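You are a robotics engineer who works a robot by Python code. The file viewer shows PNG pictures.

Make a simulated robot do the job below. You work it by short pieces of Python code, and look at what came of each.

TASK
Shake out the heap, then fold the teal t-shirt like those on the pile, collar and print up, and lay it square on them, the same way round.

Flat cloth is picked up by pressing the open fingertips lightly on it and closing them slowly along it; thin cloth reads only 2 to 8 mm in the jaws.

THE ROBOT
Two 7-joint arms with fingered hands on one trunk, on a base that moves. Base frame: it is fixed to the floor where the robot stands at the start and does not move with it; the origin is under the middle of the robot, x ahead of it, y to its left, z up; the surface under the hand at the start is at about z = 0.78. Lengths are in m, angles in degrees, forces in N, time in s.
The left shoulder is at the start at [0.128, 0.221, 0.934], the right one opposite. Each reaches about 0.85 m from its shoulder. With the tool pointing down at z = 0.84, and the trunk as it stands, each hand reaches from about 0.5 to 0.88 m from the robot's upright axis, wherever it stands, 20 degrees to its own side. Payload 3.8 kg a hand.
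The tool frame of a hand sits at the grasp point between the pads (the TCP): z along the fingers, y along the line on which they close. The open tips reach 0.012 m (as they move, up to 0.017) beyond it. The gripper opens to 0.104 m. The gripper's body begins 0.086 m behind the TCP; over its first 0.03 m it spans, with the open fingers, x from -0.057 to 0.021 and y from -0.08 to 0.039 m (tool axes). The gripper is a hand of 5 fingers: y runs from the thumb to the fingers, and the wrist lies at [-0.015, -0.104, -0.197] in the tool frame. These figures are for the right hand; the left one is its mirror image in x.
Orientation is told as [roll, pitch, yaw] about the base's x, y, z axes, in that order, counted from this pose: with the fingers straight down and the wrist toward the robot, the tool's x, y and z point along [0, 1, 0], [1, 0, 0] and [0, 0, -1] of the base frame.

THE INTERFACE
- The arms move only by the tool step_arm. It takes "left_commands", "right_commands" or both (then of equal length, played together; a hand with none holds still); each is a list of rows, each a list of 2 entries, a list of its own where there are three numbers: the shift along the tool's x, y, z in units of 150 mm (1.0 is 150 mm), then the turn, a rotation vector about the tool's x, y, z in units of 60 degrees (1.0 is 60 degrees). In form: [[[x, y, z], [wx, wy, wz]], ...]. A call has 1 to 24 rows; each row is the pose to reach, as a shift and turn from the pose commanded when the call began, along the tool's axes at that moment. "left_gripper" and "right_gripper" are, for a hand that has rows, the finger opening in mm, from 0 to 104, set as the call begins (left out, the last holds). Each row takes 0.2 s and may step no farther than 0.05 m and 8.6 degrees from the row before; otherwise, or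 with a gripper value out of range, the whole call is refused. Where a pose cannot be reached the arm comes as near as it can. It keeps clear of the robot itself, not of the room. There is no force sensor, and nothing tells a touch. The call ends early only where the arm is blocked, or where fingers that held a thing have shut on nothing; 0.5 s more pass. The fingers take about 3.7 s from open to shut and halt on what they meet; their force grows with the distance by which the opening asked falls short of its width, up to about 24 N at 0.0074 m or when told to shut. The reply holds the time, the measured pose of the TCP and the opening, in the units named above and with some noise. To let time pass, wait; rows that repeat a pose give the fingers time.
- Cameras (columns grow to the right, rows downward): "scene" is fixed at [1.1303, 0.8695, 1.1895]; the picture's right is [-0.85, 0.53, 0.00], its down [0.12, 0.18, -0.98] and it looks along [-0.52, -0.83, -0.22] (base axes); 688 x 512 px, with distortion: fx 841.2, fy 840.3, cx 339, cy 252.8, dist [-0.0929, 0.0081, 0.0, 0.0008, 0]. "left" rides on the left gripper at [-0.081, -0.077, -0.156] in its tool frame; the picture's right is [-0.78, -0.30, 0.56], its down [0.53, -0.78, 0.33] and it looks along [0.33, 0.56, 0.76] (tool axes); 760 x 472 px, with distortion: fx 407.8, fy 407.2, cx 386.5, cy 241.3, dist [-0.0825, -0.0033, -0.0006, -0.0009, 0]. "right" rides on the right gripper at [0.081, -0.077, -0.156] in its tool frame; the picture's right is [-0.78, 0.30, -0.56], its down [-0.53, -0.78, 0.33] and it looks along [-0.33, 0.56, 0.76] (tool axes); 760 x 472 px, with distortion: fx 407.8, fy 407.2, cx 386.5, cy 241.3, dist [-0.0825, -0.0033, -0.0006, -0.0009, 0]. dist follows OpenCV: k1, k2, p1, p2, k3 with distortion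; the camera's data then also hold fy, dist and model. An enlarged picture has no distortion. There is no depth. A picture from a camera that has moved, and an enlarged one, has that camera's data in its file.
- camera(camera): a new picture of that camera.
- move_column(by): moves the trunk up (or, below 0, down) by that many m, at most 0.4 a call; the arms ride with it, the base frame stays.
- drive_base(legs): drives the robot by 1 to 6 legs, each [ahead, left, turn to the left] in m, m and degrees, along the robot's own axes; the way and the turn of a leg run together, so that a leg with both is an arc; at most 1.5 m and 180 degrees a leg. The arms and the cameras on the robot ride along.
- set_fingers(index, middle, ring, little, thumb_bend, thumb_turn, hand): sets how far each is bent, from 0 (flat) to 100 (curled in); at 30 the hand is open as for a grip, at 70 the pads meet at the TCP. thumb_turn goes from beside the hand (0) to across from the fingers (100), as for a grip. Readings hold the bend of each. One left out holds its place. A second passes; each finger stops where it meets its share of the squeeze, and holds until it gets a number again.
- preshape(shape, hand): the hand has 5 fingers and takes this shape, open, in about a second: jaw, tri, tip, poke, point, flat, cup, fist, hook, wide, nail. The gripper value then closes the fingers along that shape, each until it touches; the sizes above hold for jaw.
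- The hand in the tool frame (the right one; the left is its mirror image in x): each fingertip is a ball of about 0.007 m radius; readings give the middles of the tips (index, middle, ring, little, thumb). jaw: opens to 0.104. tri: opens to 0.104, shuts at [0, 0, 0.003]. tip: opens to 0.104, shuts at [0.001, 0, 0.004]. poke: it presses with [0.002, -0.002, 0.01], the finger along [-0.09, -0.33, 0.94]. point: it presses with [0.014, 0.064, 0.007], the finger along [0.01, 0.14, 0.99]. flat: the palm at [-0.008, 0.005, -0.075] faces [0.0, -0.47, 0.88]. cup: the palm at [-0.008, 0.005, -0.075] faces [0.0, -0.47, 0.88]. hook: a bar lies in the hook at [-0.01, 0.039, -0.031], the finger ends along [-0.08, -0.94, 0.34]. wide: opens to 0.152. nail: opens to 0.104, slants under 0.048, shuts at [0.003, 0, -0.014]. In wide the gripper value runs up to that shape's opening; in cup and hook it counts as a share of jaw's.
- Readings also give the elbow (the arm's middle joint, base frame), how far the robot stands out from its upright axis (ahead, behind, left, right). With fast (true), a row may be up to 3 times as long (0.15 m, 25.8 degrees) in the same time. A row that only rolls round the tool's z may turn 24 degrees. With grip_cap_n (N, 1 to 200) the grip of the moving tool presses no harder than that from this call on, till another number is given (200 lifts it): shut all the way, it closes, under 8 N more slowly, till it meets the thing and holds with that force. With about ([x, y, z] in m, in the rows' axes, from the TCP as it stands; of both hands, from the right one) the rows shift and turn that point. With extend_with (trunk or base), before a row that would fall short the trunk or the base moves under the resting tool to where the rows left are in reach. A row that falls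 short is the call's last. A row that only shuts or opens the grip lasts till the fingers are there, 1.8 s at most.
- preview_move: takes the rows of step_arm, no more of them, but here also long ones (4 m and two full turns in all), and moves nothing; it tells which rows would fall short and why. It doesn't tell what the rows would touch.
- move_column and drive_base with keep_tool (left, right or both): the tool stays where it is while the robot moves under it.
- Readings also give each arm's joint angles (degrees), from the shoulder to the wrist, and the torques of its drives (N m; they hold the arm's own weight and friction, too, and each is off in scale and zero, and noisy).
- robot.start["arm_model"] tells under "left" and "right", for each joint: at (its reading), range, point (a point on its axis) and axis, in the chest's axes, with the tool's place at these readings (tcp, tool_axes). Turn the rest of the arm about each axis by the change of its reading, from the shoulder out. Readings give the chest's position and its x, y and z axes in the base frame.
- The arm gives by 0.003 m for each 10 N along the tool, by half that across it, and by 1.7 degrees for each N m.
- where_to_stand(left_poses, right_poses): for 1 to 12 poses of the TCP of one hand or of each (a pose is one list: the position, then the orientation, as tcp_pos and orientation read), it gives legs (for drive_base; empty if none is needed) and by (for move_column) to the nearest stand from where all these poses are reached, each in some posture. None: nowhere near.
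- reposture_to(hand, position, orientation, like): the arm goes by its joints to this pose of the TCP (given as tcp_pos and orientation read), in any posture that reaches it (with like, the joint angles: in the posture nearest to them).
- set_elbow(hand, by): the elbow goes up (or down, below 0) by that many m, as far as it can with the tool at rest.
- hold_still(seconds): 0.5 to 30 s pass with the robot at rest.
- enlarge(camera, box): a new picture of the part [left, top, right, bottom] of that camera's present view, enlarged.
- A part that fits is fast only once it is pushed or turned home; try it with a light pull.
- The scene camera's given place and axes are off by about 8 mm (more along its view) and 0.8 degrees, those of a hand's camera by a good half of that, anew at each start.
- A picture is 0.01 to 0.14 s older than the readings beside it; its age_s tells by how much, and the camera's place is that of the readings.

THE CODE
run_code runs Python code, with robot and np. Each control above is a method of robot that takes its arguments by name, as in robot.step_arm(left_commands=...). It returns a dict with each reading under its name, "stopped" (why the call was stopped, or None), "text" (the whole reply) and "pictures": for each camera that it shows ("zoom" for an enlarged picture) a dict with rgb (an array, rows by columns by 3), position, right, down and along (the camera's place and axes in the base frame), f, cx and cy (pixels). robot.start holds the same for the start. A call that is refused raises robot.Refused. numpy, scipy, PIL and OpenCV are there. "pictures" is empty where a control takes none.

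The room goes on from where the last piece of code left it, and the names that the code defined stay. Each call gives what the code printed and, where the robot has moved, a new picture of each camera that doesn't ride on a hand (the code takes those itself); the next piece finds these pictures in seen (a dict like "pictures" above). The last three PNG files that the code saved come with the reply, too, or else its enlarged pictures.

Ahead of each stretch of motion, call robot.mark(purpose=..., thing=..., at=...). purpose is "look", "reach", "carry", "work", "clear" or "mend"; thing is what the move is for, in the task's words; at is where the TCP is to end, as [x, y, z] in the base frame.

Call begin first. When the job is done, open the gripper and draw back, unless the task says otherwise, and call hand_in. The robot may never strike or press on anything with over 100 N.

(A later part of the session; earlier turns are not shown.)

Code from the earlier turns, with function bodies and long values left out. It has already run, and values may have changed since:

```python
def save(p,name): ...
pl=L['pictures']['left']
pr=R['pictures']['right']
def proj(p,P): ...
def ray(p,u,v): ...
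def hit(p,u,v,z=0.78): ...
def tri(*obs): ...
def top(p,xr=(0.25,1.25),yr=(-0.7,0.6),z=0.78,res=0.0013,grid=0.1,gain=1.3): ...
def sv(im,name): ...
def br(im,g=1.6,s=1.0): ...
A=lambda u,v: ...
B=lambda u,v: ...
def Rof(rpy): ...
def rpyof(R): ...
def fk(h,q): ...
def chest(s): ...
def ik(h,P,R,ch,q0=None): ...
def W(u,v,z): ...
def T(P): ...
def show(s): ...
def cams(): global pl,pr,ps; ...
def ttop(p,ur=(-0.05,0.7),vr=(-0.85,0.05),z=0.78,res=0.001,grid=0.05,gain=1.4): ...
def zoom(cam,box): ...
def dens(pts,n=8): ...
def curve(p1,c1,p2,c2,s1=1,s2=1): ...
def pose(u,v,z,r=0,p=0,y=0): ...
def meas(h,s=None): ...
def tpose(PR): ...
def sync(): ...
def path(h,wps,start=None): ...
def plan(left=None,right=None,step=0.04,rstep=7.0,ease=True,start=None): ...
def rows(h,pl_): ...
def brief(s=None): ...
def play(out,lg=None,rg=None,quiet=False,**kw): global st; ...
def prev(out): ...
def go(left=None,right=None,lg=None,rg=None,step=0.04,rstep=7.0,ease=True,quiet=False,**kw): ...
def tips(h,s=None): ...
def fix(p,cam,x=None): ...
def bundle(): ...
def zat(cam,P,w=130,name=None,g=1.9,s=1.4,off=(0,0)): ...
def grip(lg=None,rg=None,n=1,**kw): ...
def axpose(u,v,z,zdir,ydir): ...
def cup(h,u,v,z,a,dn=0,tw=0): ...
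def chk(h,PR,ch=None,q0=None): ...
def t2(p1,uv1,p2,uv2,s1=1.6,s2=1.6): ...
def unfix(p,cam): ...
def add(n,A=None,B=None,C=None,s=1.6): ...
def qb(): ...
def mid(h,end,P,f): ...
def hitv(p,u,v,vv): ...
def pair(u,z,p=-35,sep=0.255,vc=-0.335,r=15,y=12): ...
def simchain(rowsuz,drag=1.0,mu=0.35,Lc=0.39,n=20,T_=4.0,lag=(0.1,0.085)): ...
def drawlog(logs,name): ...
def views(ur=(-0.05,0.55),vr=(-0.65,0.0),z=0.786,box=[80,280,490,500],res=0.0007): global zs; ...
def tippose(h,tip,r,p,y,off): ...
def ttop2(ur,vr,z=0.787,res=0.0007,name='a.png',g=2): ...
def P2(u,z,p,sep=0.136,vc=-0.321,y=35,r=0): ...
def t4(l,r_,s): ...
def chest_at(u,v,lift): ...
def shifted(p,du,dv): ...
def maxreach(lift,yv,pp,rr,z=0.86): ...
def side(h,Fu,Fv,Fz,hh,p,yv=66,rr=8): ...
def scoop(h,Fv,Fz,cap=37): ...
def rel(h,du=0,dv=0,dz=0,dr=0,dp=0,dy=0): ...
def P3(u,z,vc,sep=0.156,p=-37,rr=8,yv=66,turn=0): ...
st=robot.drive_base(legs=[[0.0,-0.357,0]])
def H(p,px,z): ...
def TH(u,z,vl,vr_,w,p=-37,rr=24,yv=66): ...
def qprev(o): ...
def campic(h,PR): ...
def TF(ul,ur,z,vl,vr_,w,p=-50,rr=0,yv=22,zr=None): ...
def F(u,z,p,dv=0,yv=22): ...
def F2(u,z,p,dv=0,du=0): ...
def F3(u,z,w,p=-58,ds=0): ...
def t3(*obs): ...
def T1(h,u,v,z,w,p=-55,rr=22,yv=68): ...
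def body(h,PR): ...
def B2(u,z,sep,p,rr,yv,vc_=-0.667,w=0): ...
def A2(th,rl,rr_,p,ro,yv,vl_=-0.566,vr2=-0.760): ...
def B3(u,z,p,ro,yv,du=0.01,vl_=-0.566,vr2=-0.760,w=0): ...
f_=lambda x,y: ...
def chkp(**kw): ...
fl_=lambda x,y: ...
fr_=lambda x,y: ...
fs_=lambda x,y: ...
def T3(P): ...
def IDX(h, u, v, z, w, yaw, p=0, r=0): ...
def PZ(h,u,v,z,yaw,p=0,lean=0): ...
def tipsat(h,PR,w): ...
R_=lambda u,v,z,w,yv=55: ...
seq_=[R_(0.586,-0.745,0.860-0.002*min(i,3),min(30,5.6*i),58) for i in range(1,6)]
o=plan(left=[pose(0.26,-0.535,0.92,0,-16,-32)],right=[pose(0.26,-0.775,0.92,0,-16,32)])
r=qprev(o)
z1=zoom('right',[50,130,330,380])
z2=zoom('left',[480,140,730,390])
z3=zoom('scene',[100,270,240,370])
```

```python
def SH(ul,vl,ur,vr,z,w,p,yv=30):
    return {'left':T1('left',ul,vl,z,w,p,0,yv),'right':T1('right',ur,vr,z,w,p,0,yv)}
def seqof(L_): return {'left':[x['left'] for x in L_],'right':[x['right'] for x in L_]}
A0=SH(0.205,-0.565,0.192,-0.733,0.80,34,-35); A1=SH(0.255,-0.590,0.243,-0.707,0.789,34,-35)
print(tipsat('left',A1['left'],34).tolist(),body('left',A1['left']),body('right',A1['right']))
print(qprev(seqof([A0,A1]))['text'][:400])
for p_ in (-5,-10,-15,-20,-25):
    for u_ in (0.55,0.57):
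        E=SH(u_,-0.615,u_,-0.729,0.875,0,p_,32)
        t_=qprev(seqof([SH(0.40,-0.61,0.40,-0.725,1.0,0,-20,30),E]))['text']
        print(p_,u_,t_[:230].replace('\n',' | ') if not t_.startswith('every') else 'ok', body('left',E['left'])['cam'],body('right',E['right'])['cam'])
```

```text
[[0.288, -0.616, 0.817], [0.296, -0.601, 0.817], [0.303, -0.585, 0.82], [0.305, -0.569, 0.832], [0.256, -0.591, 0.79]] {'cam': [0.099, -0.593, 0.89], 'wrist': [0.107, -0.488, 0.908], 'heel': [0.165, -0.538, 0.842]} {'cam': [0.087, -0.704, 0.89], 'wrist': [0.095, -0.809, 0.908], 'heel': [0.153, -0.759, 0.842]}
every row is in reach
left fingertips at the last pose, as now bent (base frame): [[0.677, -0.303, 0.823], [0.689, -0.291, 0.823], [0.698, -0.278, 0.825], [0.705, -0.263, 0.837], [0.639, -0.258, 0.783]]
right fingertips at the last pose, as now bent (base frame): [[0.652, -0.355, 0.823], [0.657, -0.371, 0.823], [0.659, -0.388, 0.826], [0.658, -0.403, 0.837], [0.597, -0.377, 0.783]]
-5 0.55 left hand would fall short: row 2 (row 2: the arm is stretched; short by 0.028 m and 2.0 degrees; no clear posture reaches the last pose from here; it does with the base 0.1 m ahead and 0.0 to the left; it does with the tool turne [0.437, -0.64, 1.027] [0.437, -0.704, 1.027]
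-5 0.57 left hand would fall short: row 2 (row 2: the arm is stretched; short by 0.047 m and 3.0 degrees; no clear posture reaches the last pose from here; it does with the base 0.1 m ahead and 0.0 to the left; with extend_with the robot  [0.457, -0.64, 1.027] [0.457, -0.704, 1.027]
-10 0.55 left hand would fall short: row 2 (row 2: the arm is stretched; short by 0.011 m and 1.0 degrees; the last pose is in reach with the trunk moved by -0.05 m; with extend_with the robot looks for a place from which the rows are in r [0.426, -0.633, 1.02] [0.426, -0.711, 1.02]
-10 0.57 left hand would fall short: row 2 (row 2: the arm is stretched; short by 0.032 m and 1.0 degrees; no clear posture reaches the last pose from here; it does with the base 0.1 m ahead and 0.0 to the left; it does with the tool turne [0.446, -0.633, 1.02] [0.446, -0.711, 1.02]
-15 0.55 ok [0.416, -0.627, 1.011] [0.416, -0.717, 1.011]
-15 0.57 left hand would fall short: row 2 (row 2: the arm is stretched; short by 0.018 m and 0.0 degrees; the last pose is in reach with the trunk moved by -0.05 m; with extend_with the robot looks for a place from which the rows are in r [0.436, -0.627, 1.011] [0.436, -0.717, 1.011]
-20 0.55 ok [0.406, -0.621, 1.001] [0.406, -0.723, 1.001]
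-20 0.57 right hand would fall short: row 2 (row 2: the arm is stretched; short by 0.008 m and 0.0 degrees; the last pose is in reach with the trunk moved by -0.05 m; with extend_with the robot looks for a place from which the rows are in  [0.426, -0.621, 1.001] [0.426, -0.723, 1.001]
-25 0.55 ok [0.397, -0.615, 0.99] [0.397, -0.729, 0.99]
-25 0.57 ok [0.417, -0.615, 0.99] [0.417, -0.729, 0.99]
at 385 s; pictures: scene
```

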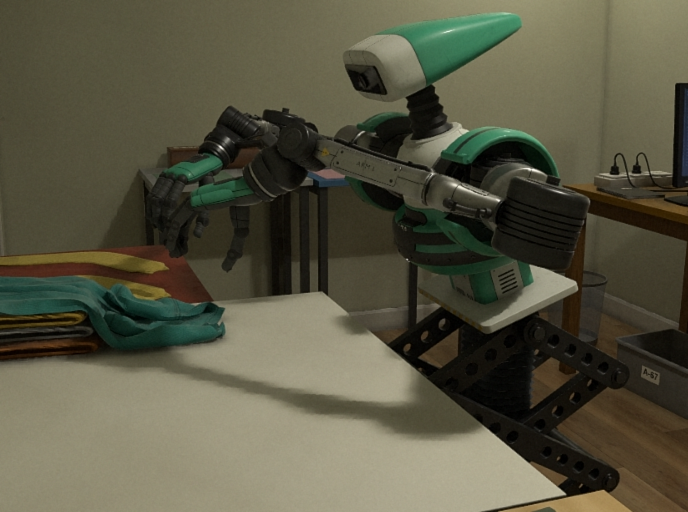

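```python
P0=-42
A00=SH(0.20,-0.555,0.19,-0.745,0.83,44,-36); A0=SH(0.207,-0.568,0.194,-0.730,0.789,44,P0)
print(body('left',A0['left']),body('right',A0['right']))
o=plan(**seqof([A00,A0]),step=0.03)
r=qprev(o); print(r['text'][:500])
if r['text'].startswith('every row'):
    robot.mark(purpose='reach',thing='teal t-shirt shoulders',at=list(A1['right'][0]))
    play(o,lg=44,rg=44)
    cams(); z1=zoom('right',[180,160,540,460]); z2=zoom('left',[240,160,600,460]); sv(br(z1['rgb']),'r.png'); sv(br(z2['rgb']),'l.png')
    print(T3(tips('left')[4]),T3(tips('right')[4]))
```

```text
{'cam': [0.044, -0.568, 0.876], 'wrist': [0.051, -0.461, 0.888], 'heel': [0.115, -0.515, 0.832]} {'cam': [0.031, -0.73, 0.876], 'wrist': [0.038, -0.837, 0.888], 'heel': [0.102, -0.783, 0.832]}
left hand would fall short: row 3, 4, 5, 6 (row 3: joint 4 at its end (1 is at the shoulder); short by 0.008 m and 2.0 degrees; another posture of the arm reaches the last pose; with extend_with the robot looks for a place from which the rows are in reach)
right hand would fall short: row 3, 4, 5, 6 (row 3: joint 4 at its end (1 is at the shoulder); short by 0.008 m and 2.0 degrees; another posture of the arm reaches the last pose; with extend_with the robot looks for a place from which the rows
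at 385 s; pictures: scene
```

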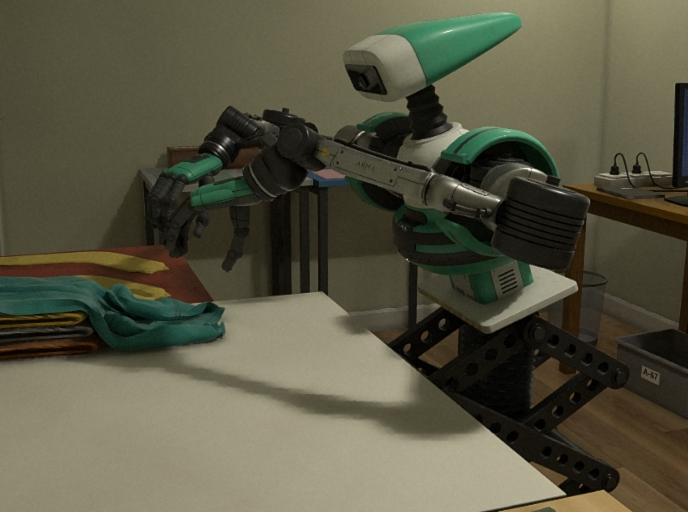

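```python
for P0 in (-36,-33,-30):
    A00=SH(0.21,-0.556,0.20,-0.745,0.83,46,P0+4); A0=SH(0.213,-0.566,0.202,-0.733,0.789,46,P0)
    o=plan(**seqof([A00,A0]),step=0.03)
    r=qprev(o); print(P0,r['text'][:200])
    if r['text'].startswith('every row'): break
if r['text'].startswith('every row'):
    robot.mark(purpose='reach',thing='teal t-shirt shoulders',at=list(A1['right'][0]))
    play(o,lg=46,rg=46)
    cams(); z1=zoom('right',[180,160,540,460]); z2=zoom('left',[240,160,600,460]); sv(br(z1['rgb']),'r.png'); sv(br(z2['rgb']),'l.png')
    print(T3(tips('left')[4]),T3(tips('right')[4]))
```

```text
-36 every row is in reach
left fingertips at the last pose, as now bent (base frame): [[0.645, -0.273, 0.827], [0.656, -0.26, 0.827], [0.666, -0.247, 0.829], [0.672, -0.232, 0.841], [0.607, -0.228, 0.786]
t 387.1 stopped None trunk [-0.099, 0.357] base [0.1009, -0.2348, -13.6]
  left [  0.235  -0.577   0.81   -0.1   -35.9   -29.9  ] w 0.0451 q [84, 79, -85, 141, 0, -34, 80] elb [-0.1  -0.19  0.97]
  right [  0.223  -0.72    0.811  -0.    -36.     30.1  ] w 0.0462 q [97, 60, -98, 141, -3, -52, 85] elb [-0.01 -1.15  0.96]
[ 0.215 -0.566  0.79 ] [ 0.202 -0.732  0.79 ]
at 387 s; pictures: scene, r.png, l.png
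```

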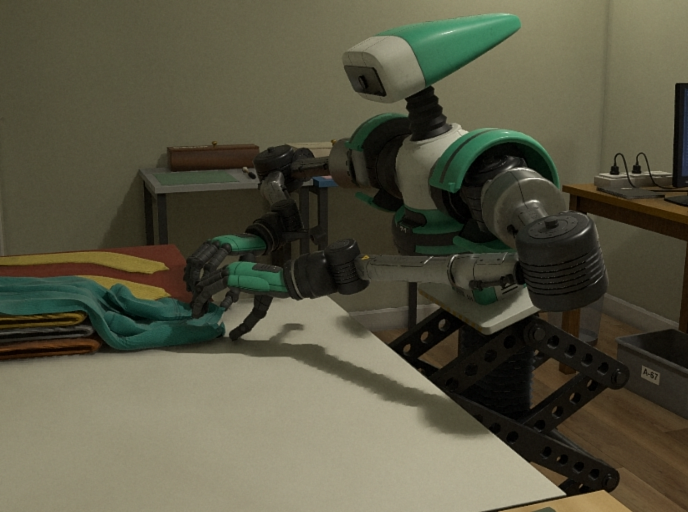

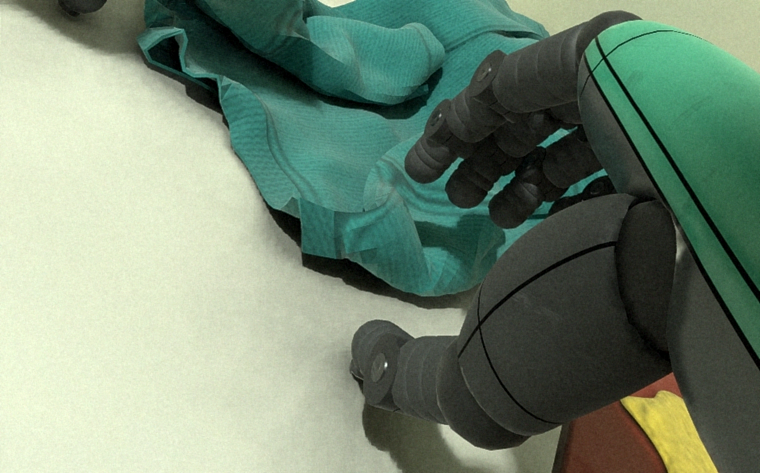

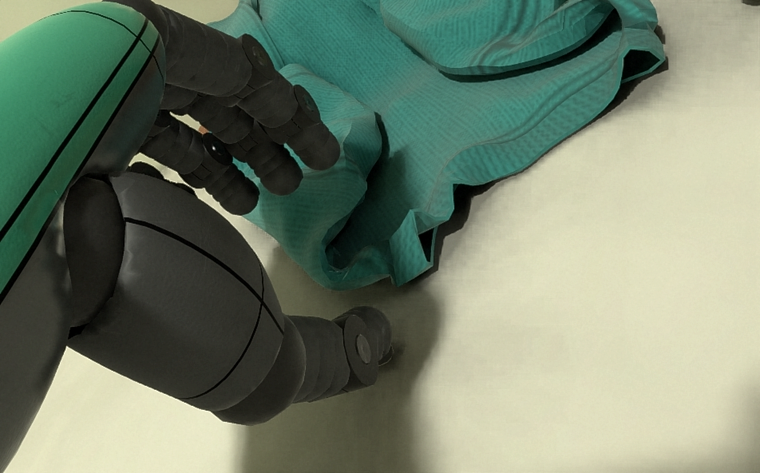

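```python
L_=[]
for f_ in (0.15,0.35,0.55,0.75,0.9,1.0):
    L_.append(SH(0.213+0.042*f_,-0.566-0.023*f_,0.202+0.042*f_,-0.733+0.025*f_,0.7895,46,-36-5*f_))
o=seqof(L_); r=qprev(o); print(r['text'][:200])
if r['text'].startswith('every row'):
    play(o)
    cams(); z1=zoom('right',[180,160,540,460]); z2=zoom('left',[240,160,600,460]); sv(br(z1['rgb']),'r.png'); sv(br(z2['rgb']),'l.png'); z3=zoom('scene',[100,250,280,370]); sv(br(z3['rgb']),'s.png')
    print(T3(tips('left')[4]),T3(tips('right')[4]))
```

```text
every row is in reach
left fingertips at the last pose, as now bent (base frame): [[0.675, -0.3, 0.829], [0.687, -0.287, 0.829], [0.696, -0.274, 0.831], [0.701, -0.259, 0.842], [0.645, -0.263, 0.79]]

t 389.2 stopped None trunk [-0.099, 0.357] base [0.1009, -0.2348, -13.6]
  left [  0.274  -0.599   0.812  -0.    -40.8   -30.   ] w 0.0451 q [85, 71, -86, 134, -10, -34, 87] elb [-0.06 -0.2   0.95]
  right [  0.263  -0.696   0.813   0.1   -40.8    30.1  ] w 0.046 q [94, 54, -96, 132, -9, -50, 89] elb [ 0.01 -1.13  0.94]
[ 0.256 -0.589  0.79 ] [ 0.244 -0.707  0.791]
at 389 s; pictures: scene, r.png, l.png, s.png
```

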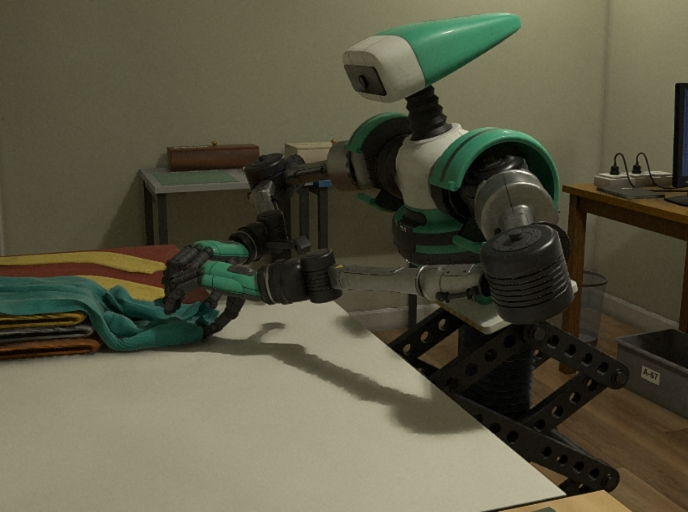

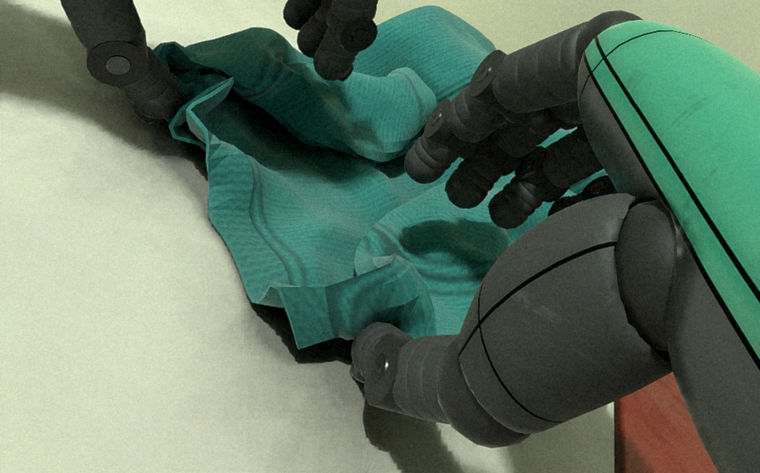

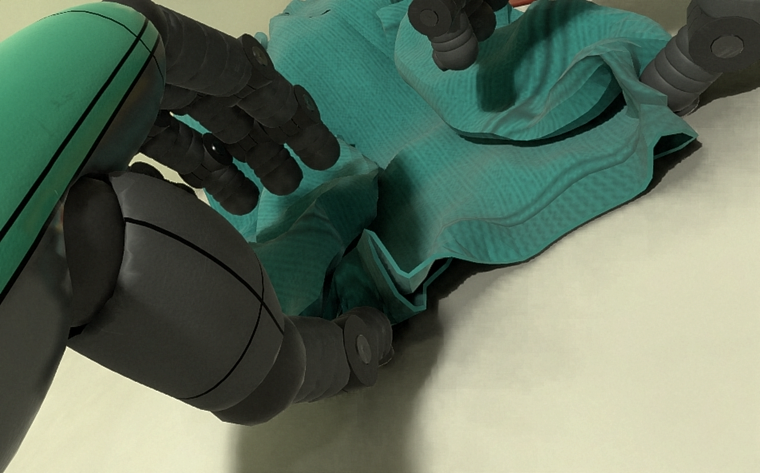

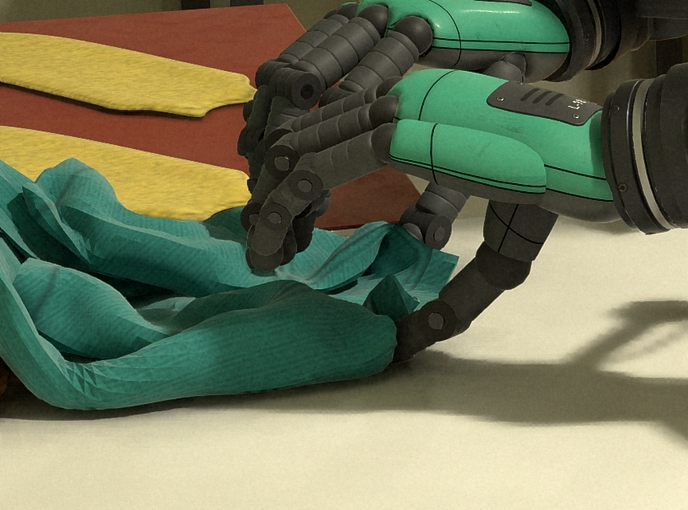

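```python
L_=[]
ps_=[-34,-27,-21,-18,-17,-17,-17,-17,-17,-17]
for i,p_ in enumerate(ps_,1):
    f_=min(1,i/8); yv_=30+3*min(1,i/3)
    L_.append(SH(0.255+0.009*f_,-0.589-0.004*f_,0.244+0.009*f_,-0.708+0.004*f_,0.790+0.002*f_,max(0,46-5.6*i),p_,yv_))
o=seqof(L_); r=qprev(o); print(r['text'][:200]); print(body('left',L_[3]['left']),body('right',L_[3]['right']))
if r['text'].startswith('every row'):
    play(o,lg=0,rg=0)
    cams(); z1=zoom('right',[180,160,540,460]); z2=zoom('left',[240,160,600,460]); sv(br(z1['rgb']),'r.png'); sv(br(z2['rgb']),'l.png'); z3=zoom('scene',[100,250,280,370]); sv(br(z3['rgb']),'s.png')
    print(st['left_fingertips'],st['right_fingertips'])
```

```text
every row is in reach
left fingertips at the last pose, as now bent (base frame): [[0.674, -0.3, 0.802], [0.686, -0.288, 0.802], [0.697, -0.277, 0.805], [0.707, -0.265, 0.818], [0.638, -0.253, 0.785]]
{'cam': [0.129, -0.603, 0.925], 'wrist': [0.149, -0.501, 0.955], 'heel': [0.185, -0.543, 0.871]} {'cam': [0.118, -0.694, 0.925], 'wrist': [0.138, -0.796, 0.955], 'heel': [0.174, -0.754, 0.871]}
t 391.7 stopped None trunk [-0.099, 0.357] base [0.1009, -0.2348, -13.6]
  left [  0.27   -0.597   0.797   0.1   -17.2   -33.2  ] w 0.0 q [107, 64, -96, 127, 45, -41, 50] elb [-0.03 -0.22  0.99]
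  right [  0.26   -0.699   0.798   0.    -17.1    33.1  ] w 0.0 q [111, 48, -101, 126, 37, -49, 67] elb [ 0.04 -1.11  1.  ]
[[-0.0072, 0.0047, 0.0036], [0.011, 0.0036, 0.0043], [0.0265, -0.0007, 0.0005], [0.0417, 0.0024, -0.0124], [0.0004, -0.0107, 0.0052]] [[0.0064, 0.0042, 0.0051], [-0.0129, 0.002, 0.0039], [-0.0286, 0.0006, -0.0001], [-0.042, 0.0016, -0.0119], [0.0001, -0.009, 0.0033]]
at 393 s; pictures: scene, r.png, l.png, s.png
```

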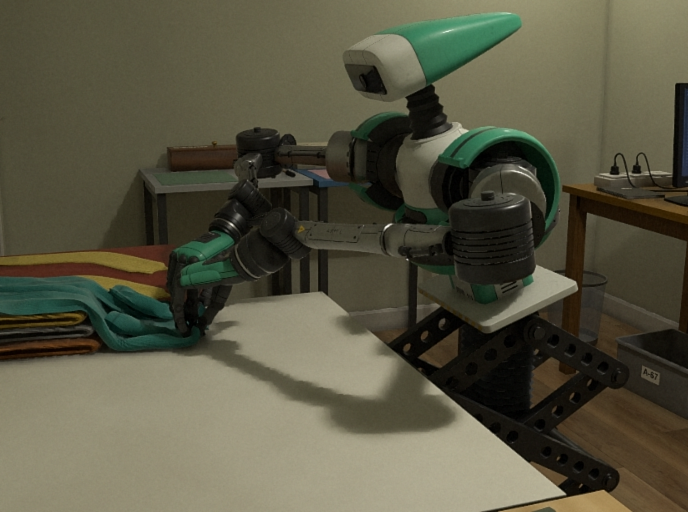

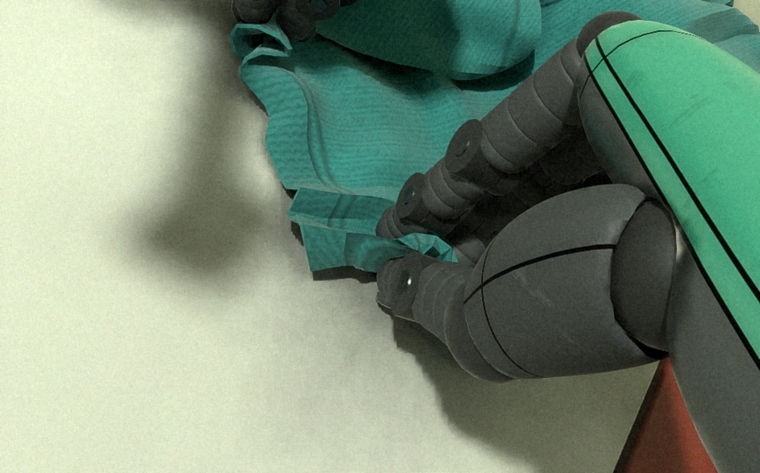

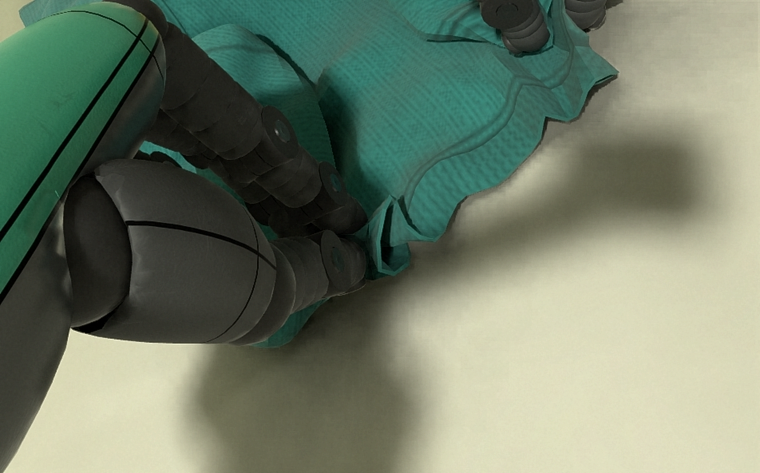

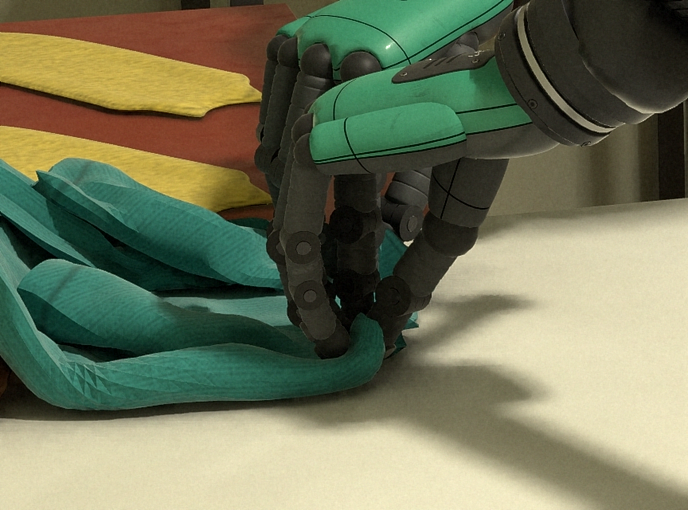

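```python
robot.mark(purpose='work',thing='teal t-shirt cross fold',at=list(W(0.28,-0.73,0.92)))
L_=[SH(0.262,-0.596,0.253,-0.710,0.83,0,-19,32),SH(0.262,-0.606,0.260,-0.725,0.885,0,-22,31),SH(0.275,-0.611,0.275,-0.731,0.925,0,-24,30)]
o=plan(**seqof(L_),step=0.02); r=qprev(o); print(r['text'][:200])
if r['text'].startswith('every row'):
    play(o)
    cams(); sv(br(pr['rgb']),'r.png'); sv(br(pl['rgb']),'l.png'); z3=zoom('scene',[20,190,280,380]); sv(br(z3['rgb']),'s.png')
    print(st['left_fingertips'],st['right_fingertips'])
```

```text
every row is in reach
left fingertips at the last pose, as now bent (base frame): [[0.663, -0.301, 0.928], [0.675, -0.291, 0.928], [0.682, -0.274, 0.931], [0.691, -0.259, 0.942], [0.66, -0.289, 0.924]
t 395.3 stopped None trunk [-0.099, 0.357] base [0.1009, -0.2348, -13.6]
  left [  0.281  -0.613   0.931   0.1   -23.8   -30.   ] w 0.0 q [120, 62, -88, 128, 58, -50, 52] elb [-0.02 -0.22  1.03]
  right [  0.281  -0.727   0.932   0.1   -24.     29.8  ] w 0.0 q [124, 54, -93, 127, 54, -51, 60] elb [ 0.01 -1.13  1.05]
[[-0.0059, 0.0028, 0.0041], [0.0094, 0.0053, 0.0043], [0.0265, -0.0007, 0.0005], [0.0431, 0.0011, -0.0123], [0.0007, -0.0073, 0.0039]] [[0.0072, 0.0037, 0.0045], [-0.0129, 0.002, 0.0039], [-0.0286, 0.0006, -0.0001], [-0.042, 0.0016, -0.0119], [0.0001, -0.009, 0.0033]]
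at 395 s; pictures: scene, r.png, l.png, s.png
```

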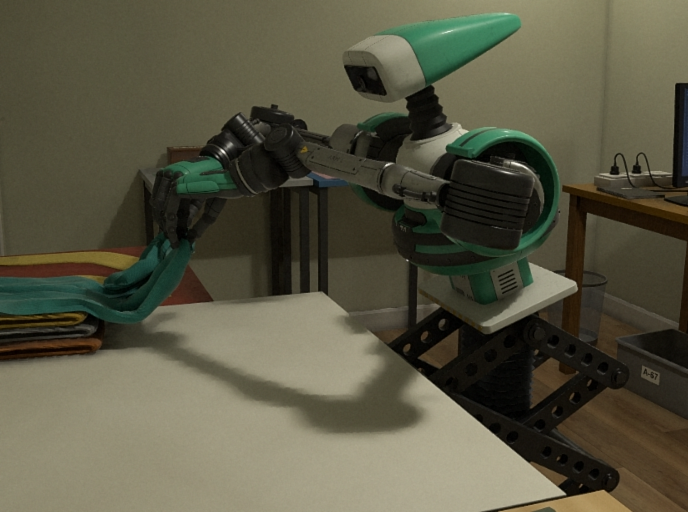

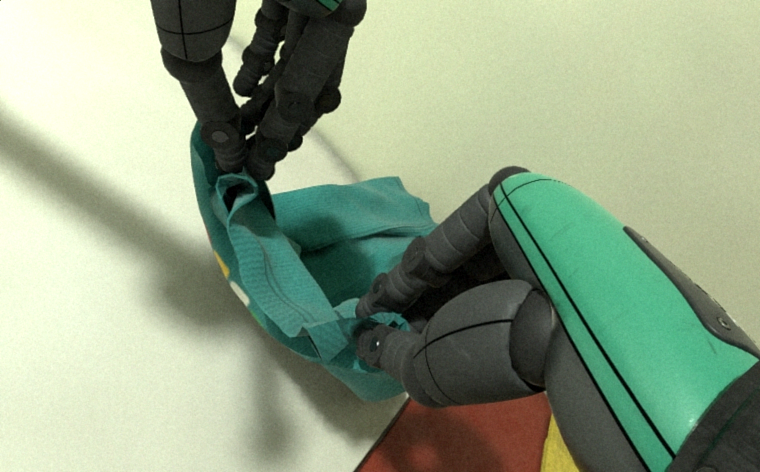

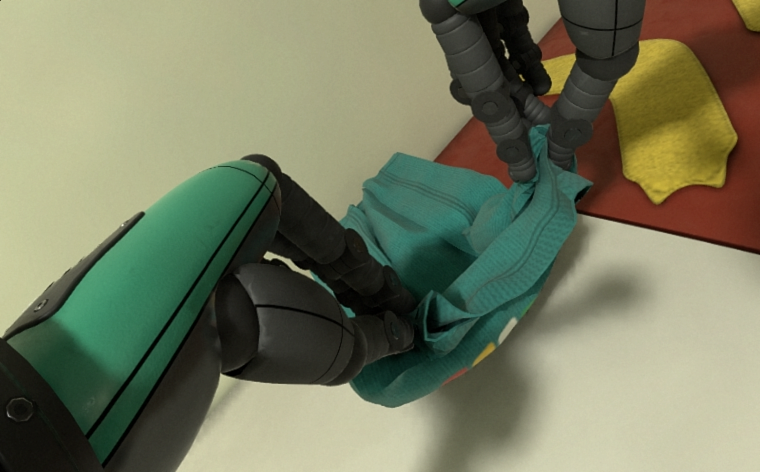

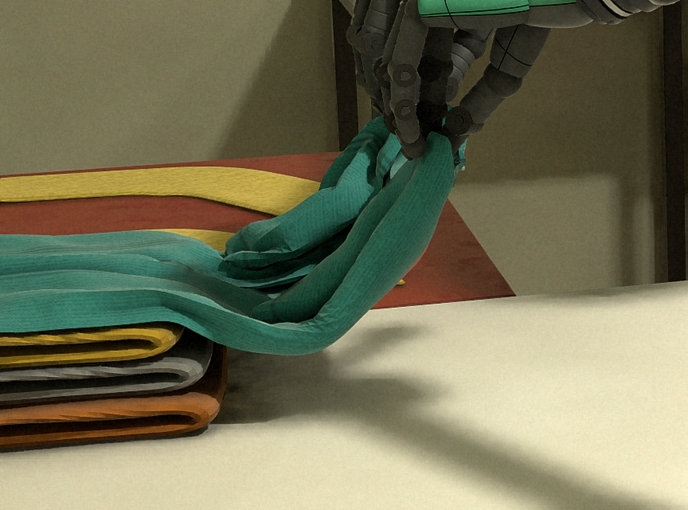

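```python
robot.mark(purpose='work',thing='teal t-shirt cross fold',at=list(W(0.55,-0.73,0.89)))
vL,vR=-0.612,-0.733
L_=[SH(0.315,vL,0.315,vR,0.985,0,-24,30),SH(0.375,vL,0.375,vR,1.018,0,-22,30),SH(0.44,vL,0.44,vR,1.02,0,-20,30),SH(0.49,vL,0.49,vR,0.992,0,-18,31)]
o=plan(**seqof(L_),step=0.026); r=qprev(o); print(r['text'][:200])
if r['text'].startswith('every row'):
    play(o)
    cams(); sv(br(pr['rgb']),'r.png'); sv(br(pl['rgb']),'l.png'); z3=zoom('scene',[0,170,260,380]); sv(br(z3['rgb']),'s.png')
    print(st['left_fingertips'],st['right_fingertips'])
```

```text
every row is in reach
left fingertips at the last pose, as now bent (base frame): [[0.872, -0.353, 0.995], [0.884, -0.343, 0.994], [0.892, -0.326, 0.997], [0.901, -0.313, 1.009], [0.869, -0.34, 0.991]
t 398.1 stopped None trunk [-0.099, 0.357] base [0.1009, -0.2348, -13.6]
  left [  0.496  -0.615   0.997   0.1   -18.    -31.1  ] w 0.0 q [121, 26, -83, 60, 90, -51, 4] elb [ 0.09 -0.37  1.06]
  right [  0.497  -0.729   0.998   0.    -18.     31.1  ] w 0.0 q [123, 21, -86, 57, 90, -50, 7] elb [ 0.1  -0.99  1.07]
[[-0.0059, 0.0028, 0.0041], [0.0094, 0.0053, 0.0043], [0.0265, -0.0007, 0.0005], [0.0431, 0.0011, -0.0123], [0.0007, -0.0073, 0.0039]] [[0.0072, 0.0037, 0.0045], [-0.0137, 0.001, 0.0041], [-0.0286, 0.0006, -0.0001], [-0.042, 0.0016, -0.0119], [0.0001, -0.009, 0.0033]]
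at 399 s; pictures: scene, r.png, l.png, s.png
```

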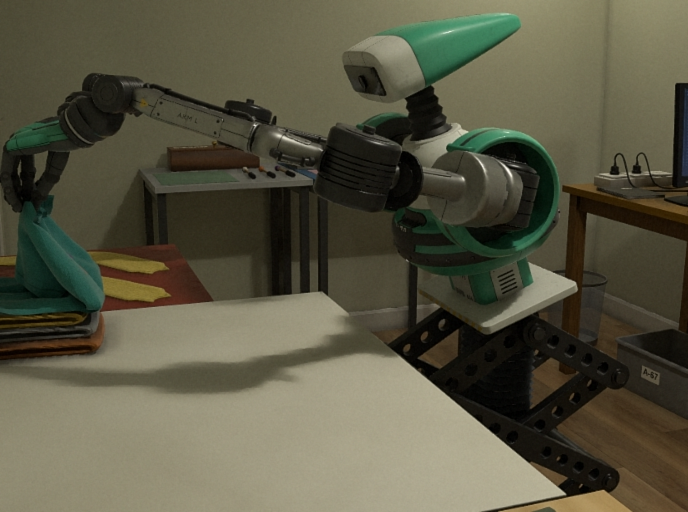

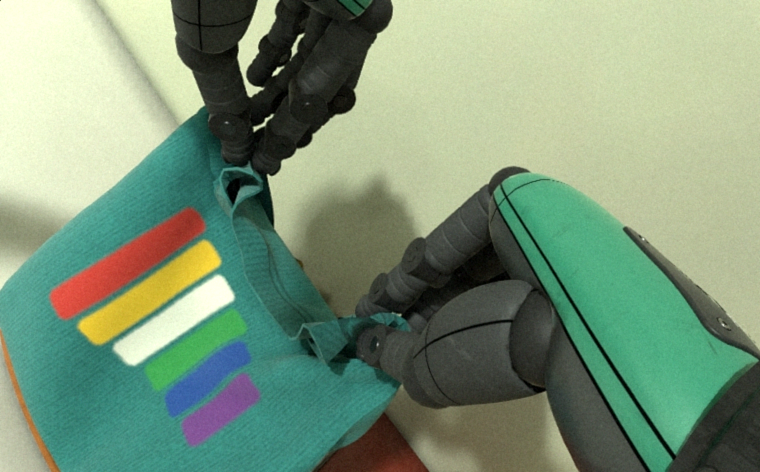

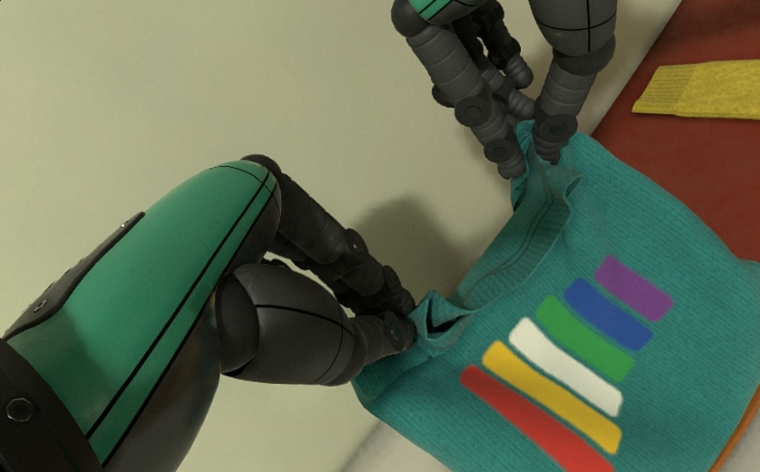

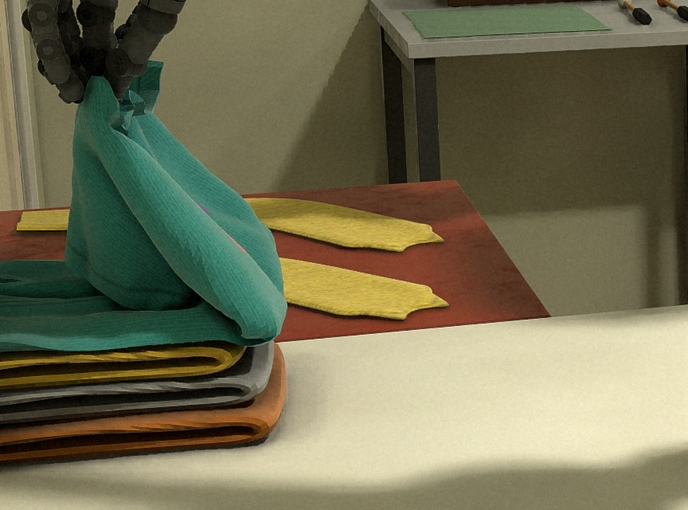

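```python
L_=[SH(0.465,vL,0.465,vR,1.018,0,-19,30),SH(0.41,vL,0.41,vR,1.02,0,-21,30),SH(0.372,vL,0.372,vR,0.995,0,-22,30),SH(0.375,vL,0.375,vR,0.968,0,-22,30),SH(0.42,vL,0.42,vR,0.955,0,-21,30),SH(0.47,vL,0.47,vR,0.945,0,-19,31)]
o=plan(**seqof(L_),step=0.022); r=qprev(o); print(len(o['left']),r['text'][:100])
if r['text'].startswith('every row'):
    play(o)
    cams(); sv(br(pr['rgb']),'r.png'); sv(br(pl['rgb']),'l.png'); z3=zoom('scene',[0,190,230,380]); sv(br(z3['rgb']),'s.png')
    print(st['left_fingertips'],st['right_fingertips'])
```

```text
14 every row is in reach
left fingertips at the last pose, as now bent (base frame): [[0.852, -0.348, 0
t 402.1 stopped None trunk [-0.099, 0.357] base [0.1009, -0.2348, -13.6]
  left [  0.476  -0.615   0.95   -0.2   -19.1   -30.8  ] w 0.0 q [118, 34, -87, 73, 84, -45, 13] elb [ 0.08 -0.33  1.04]
  right [  0.476  -0.728   0.951  -0.1   -19.1    30.8  ] w 0.0 q [121, 28, -92, 71, 84, -43, 18] elb [ 0.09 -1.02  1.06]
[[-0.0059, 0.0028, 0.0041], [0.0094, 0.0053, 0.0043], [0.0265, -0.0007, 0.0005], [0.0431, 0.0011, -0.0123], [0.0007, -0.0073, 0.0039]] [[0.0072, 0.0037, 0.0045], [-0.0137, 0.001, 0.0041], [-0.0286, 0.0006, -0.0001], [-0.042, 0.0016, -0.0119], [0.0001, -0.009, 0.0033]]
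at 402 s; pictures: scene, r.png, l.png, s.png
```

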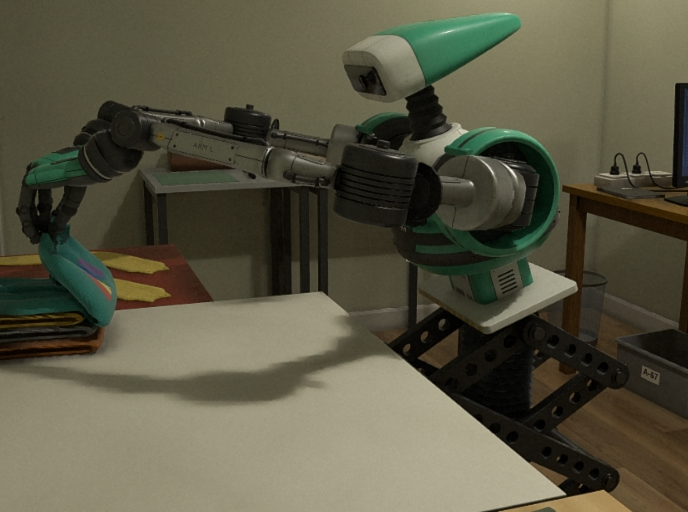

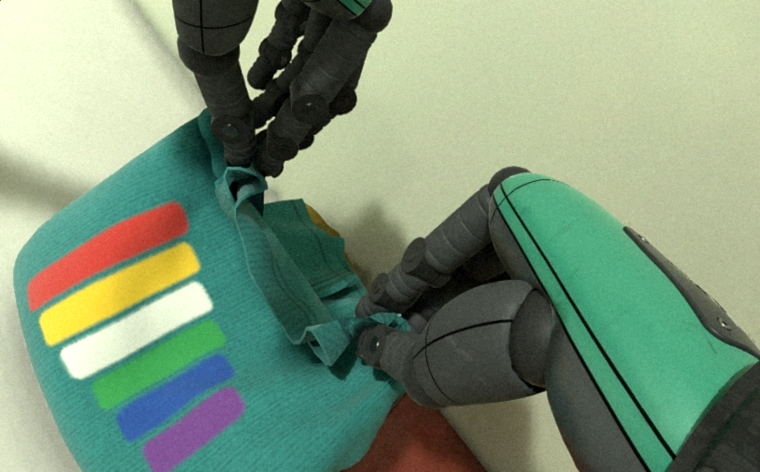

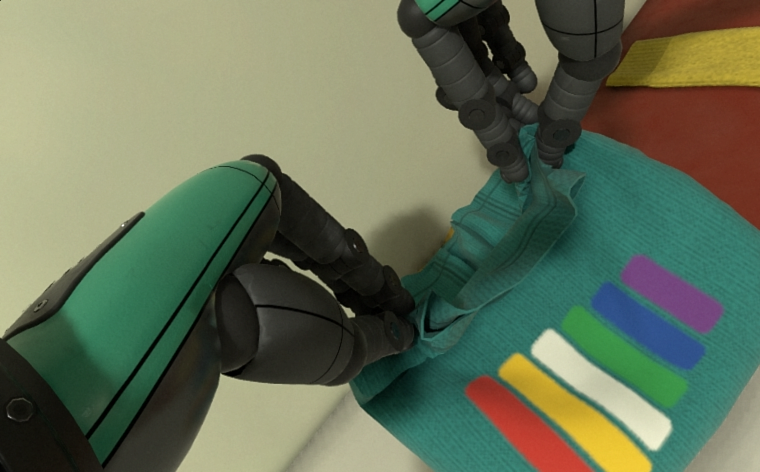

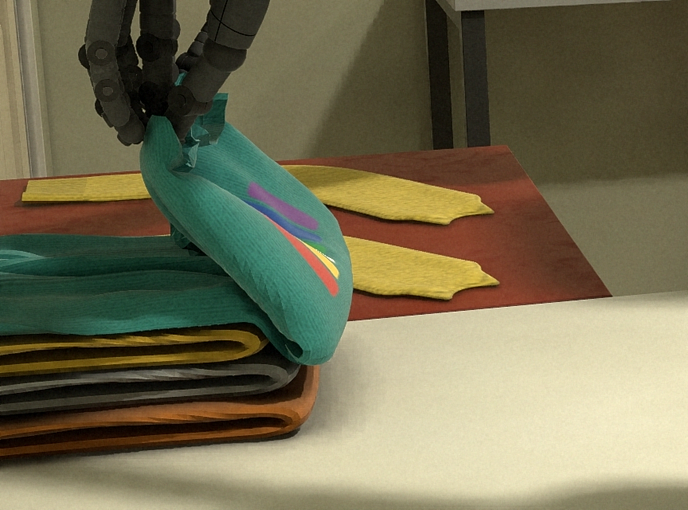

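```python
L_=[SH(0.515,vL,0.515,vR,0.928,0,-18,31),SH(0.552,vL,0.552,vR,0.897,0,-17,31)]
o=plan(**seqof(L_),step=0.018); r=qprev(o); print(len(o['left']),r['text'][:100])
if r['text'].startswith('every row'):
    play(o)
    cams(); sv(br(pr['rgb']),'r.png'); sv(br(pl['rgb']),'l.png'); z3=zoom('scene',[0,230,180,380]); sv(br(z3['rgb']),'s.png')
    print(st['left_fingertips'],st['right_fingertips'])
```

```text
6 every row is in reach
left fingertips at the last pose, as now bent (base frame): [[0.932, -0.367, 0
t 404.0 stopped None trunk [-0.099, 0.357] base [0.1008, -0.2348, -13.6]
  left [  0.558  -0.615   0.902   0.1   -17.1   -30.8  ] w 0.0 q [112, 11, -79, 31, 94, -45, -16] elb [ 0.11 -0.44  1.02]
  right [  0.559  -0.729   0.902  -0.1   -16.9    30.8  ] w 0.0 q [113, 3, -81, 23, 97, -44, -17] elb [ 0.11 -0.9   1.02]
[[-0.0059, 0.0028, 0.0041], [0.0094, 0.0053, 0.0043], [0.0265, -0.0007, 0.0005], [0.0431, 0.0011, -0.0123], [0.0007, -0.0073, 0.0039]] [[0.0072, 0.0037, 0.0045], [-0.0137, 0.001, 0.0041], [-0.0286, 0.0006, -0.0001], [-0.042, 0.0016, -0.0119], [0.0001, -0.009, 0.0033]]
at 404 s; pictures: scene, r.png, l.png, s.png
```

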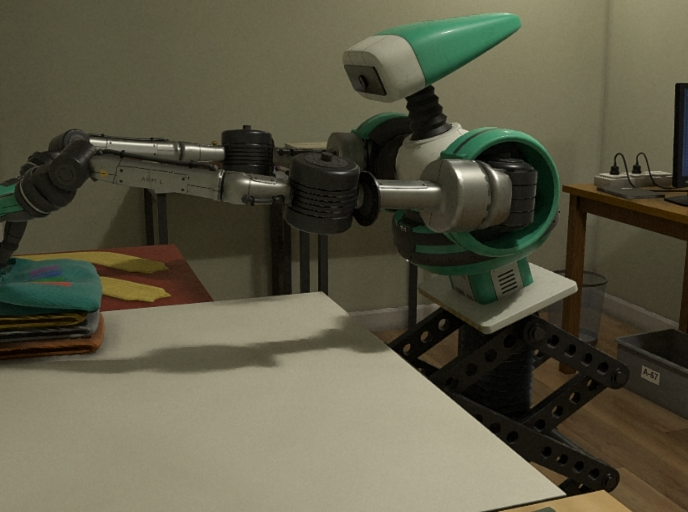

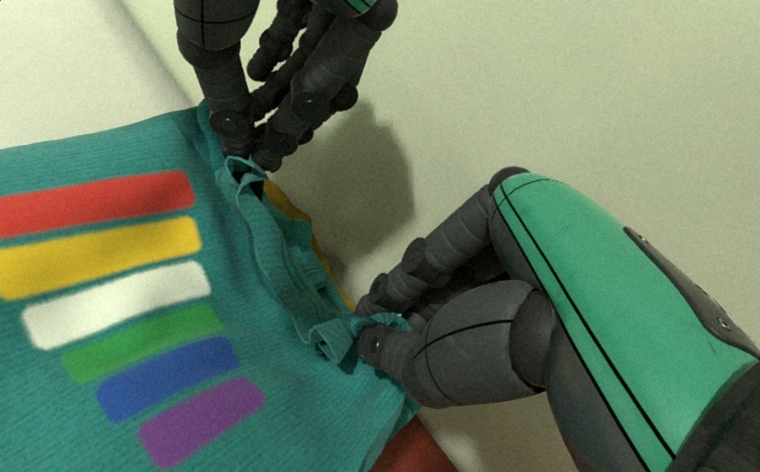

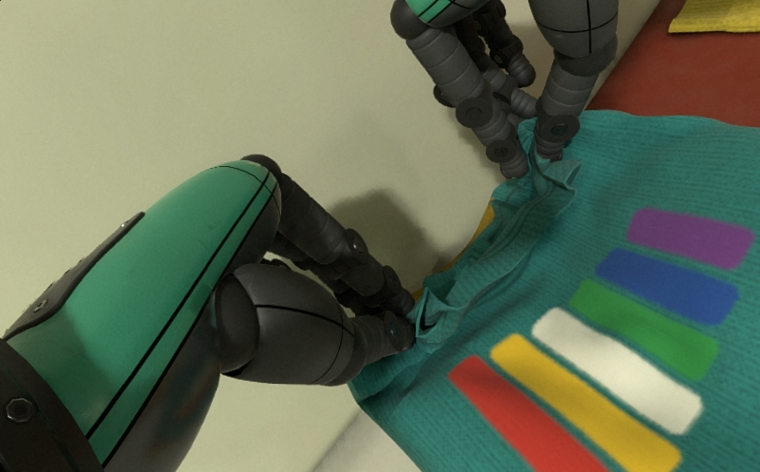

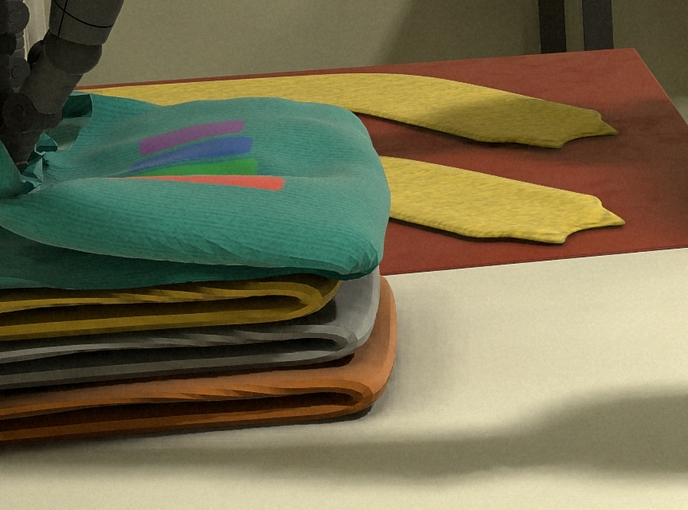

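```python
L1_=[SH(0.558,vL,0.558,vR,0.893,0,-20,31),SH(0.565,vL,0.565,vR,0.887,0,-24,30),SH(0.571,vL,0.571,vR,0.883,0,-28,30)]
L2_=[SH(0.571+0.0012*i,vL,0.571+0.0012*i,vR,0.883+0.0005*i,min(38,5.6*i),max(-42,-28-2.4*i),30-0.8*i) for i in range(1,8)]
r=qprev(seqof(L1_+L2_)); print(r['text'][:300]); print(body('left',L2_[-1]['left']),body('right',L2_[-1]['right']), tipsat('left',L2_[-1]['left'],38).tolist())
if r['text'].startswith('every row'):
    play(seqof(L1_),quiet=True)
    robot.mark(purpose='clear',thing='teal t-shirt shoulders',at=list(L2_[-1]['right'][0]))
    play(seqof(L2_),lg=38,rg=38)
    cams(); sv(br(pr['rgb']),'r.png'); sv(br(pl['rgb']),'l.png'); z3=zoom('scene',[0,230,180,380]); sv(br(z3['rgb']),'s.png')
```

```text
every row is in reach
left fingertips at the last pose, as now bent (base frame): [[0.969, -0.381, 0.906], [0.981, -0.369, 0.907], [0.986, -0.352, 0.907], [0.99, -0.334, 0.917], [0.967, -0.37, 0.899]]
right fingertips at the last pose, as now bent (base frame): [[0.949, -0.468, 0.906], [0.95, -0.488
{'cam': [0.416, -0.627, 0.972], 'wrist': [0.412, -0.52, 0.984], 'heel': [0.481, -0.567, 0.928]} {'cam': [0.416, -0.718, 0.972], 'wrist': [0.412, -0.825, 0.984], 'heel': [0.481, -0.778, 0.928]} [[0.614, -0.634, 0.922], [0.621, -0.619, 0.922], [0.625, -0.602, 0.925], [0.625, -0.585, 0.936], [0.58, -0.612, 0.888]]
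t 407.2 stopped None trunk [-0.099, 0.357] base [0.1009, -0.2348, -13.6]
  left [  0.597  -0.619   0.906  -0.1   -41.9   -24.3  ] w 0.0391 q [106, 20, -86, 47, 73, -11, 14] elb [ 0.11 -0.4   0.99]
  right [  0.597  -0.724   0.906   0.    -42.2    24.4  ] w 0.0396 q [107, 15, -89, 44, 62, -11, 26] elb [ 0.11 -0.96  0.99]
at 407 s; pictures: scene, r.png, l.png, s.png
```

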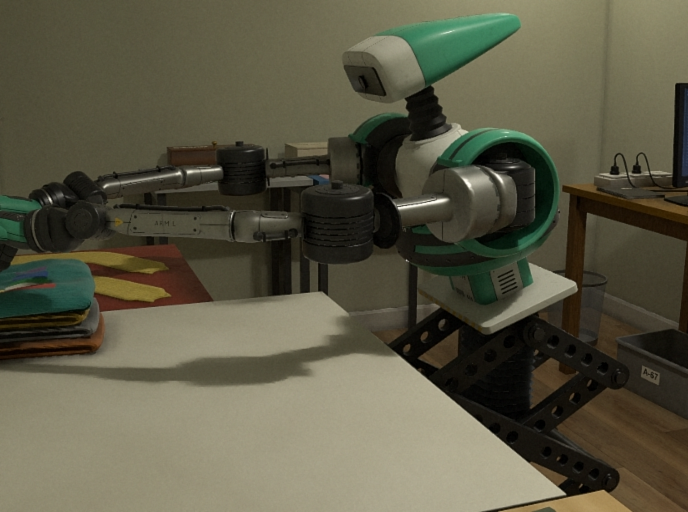

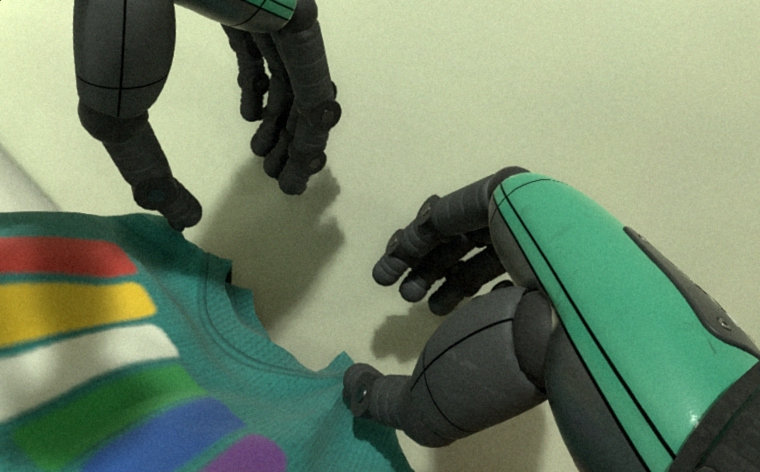

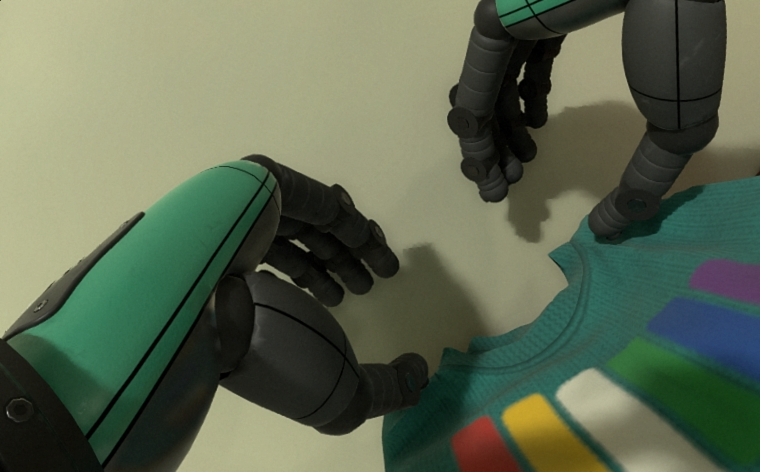

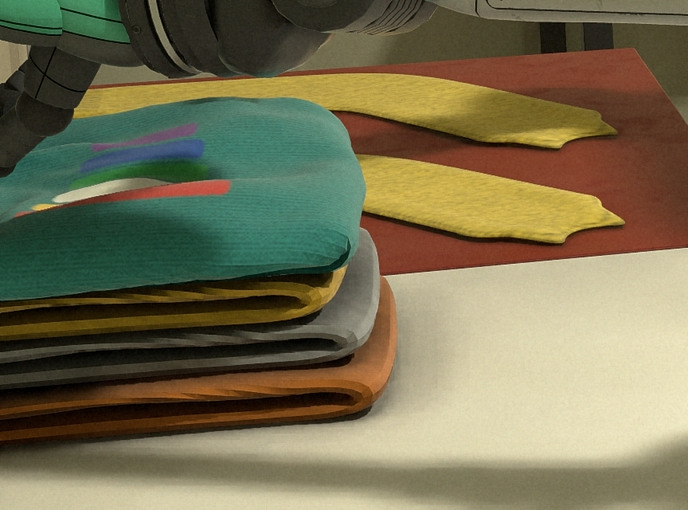

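```python
robot.mark(purpose='clear',thing='teal t-shirt',at=list(W(0.42,-0.81,1.0)))
a=SH(0.572,-0.605,0.572,-0.74,0.925,38,-40,25)
o=plan(left=[a['left'],pose(0.52,-0.565,0.985,0,-24,-28),pose(0.43,-0.53,1.0,0,-10,-31)],right=[a['right'],pose(0.52,-0.78,0.985,0,-24,28),pose(0.43,-0.815,1.0,0,-10,31)])
r=qprev(o); print(r['text'][:100])
if r['text'].startswith('every row'): play(o)
cams(); sv(br(pr['rgb']),'r.png'); sv(br(pl['rgb']),'l.png')
ttop2((0.35,0.67),(-0.83,-0.52),z=0.865,res=0.0006)
```

```text
every row is in reach
left fingertips at the last pose, as now bent (base frame): [[0.843, -0.269, 1
t 409.7 stopped None trunk [-0.099, 0.357] base [0.1009, -0.2348, -13.6]
  left [  0.43   -0.529   1.     -0.2   -10.2   -31.   ] w 0.0391 q [124, 42, -84, 75, 94, -62, 4] elb [ 0.05 -0.29  1.07]
  right [  0.431  -0.814   1.      0.1   -10.2    30.7  ] w 0.0393 q [129, 38, -90, 75, 96, -58, 8] elb [ 0.05 -1.07  1.08]
at 410 s; pictures: scene, r.png, l.png, a.png
```

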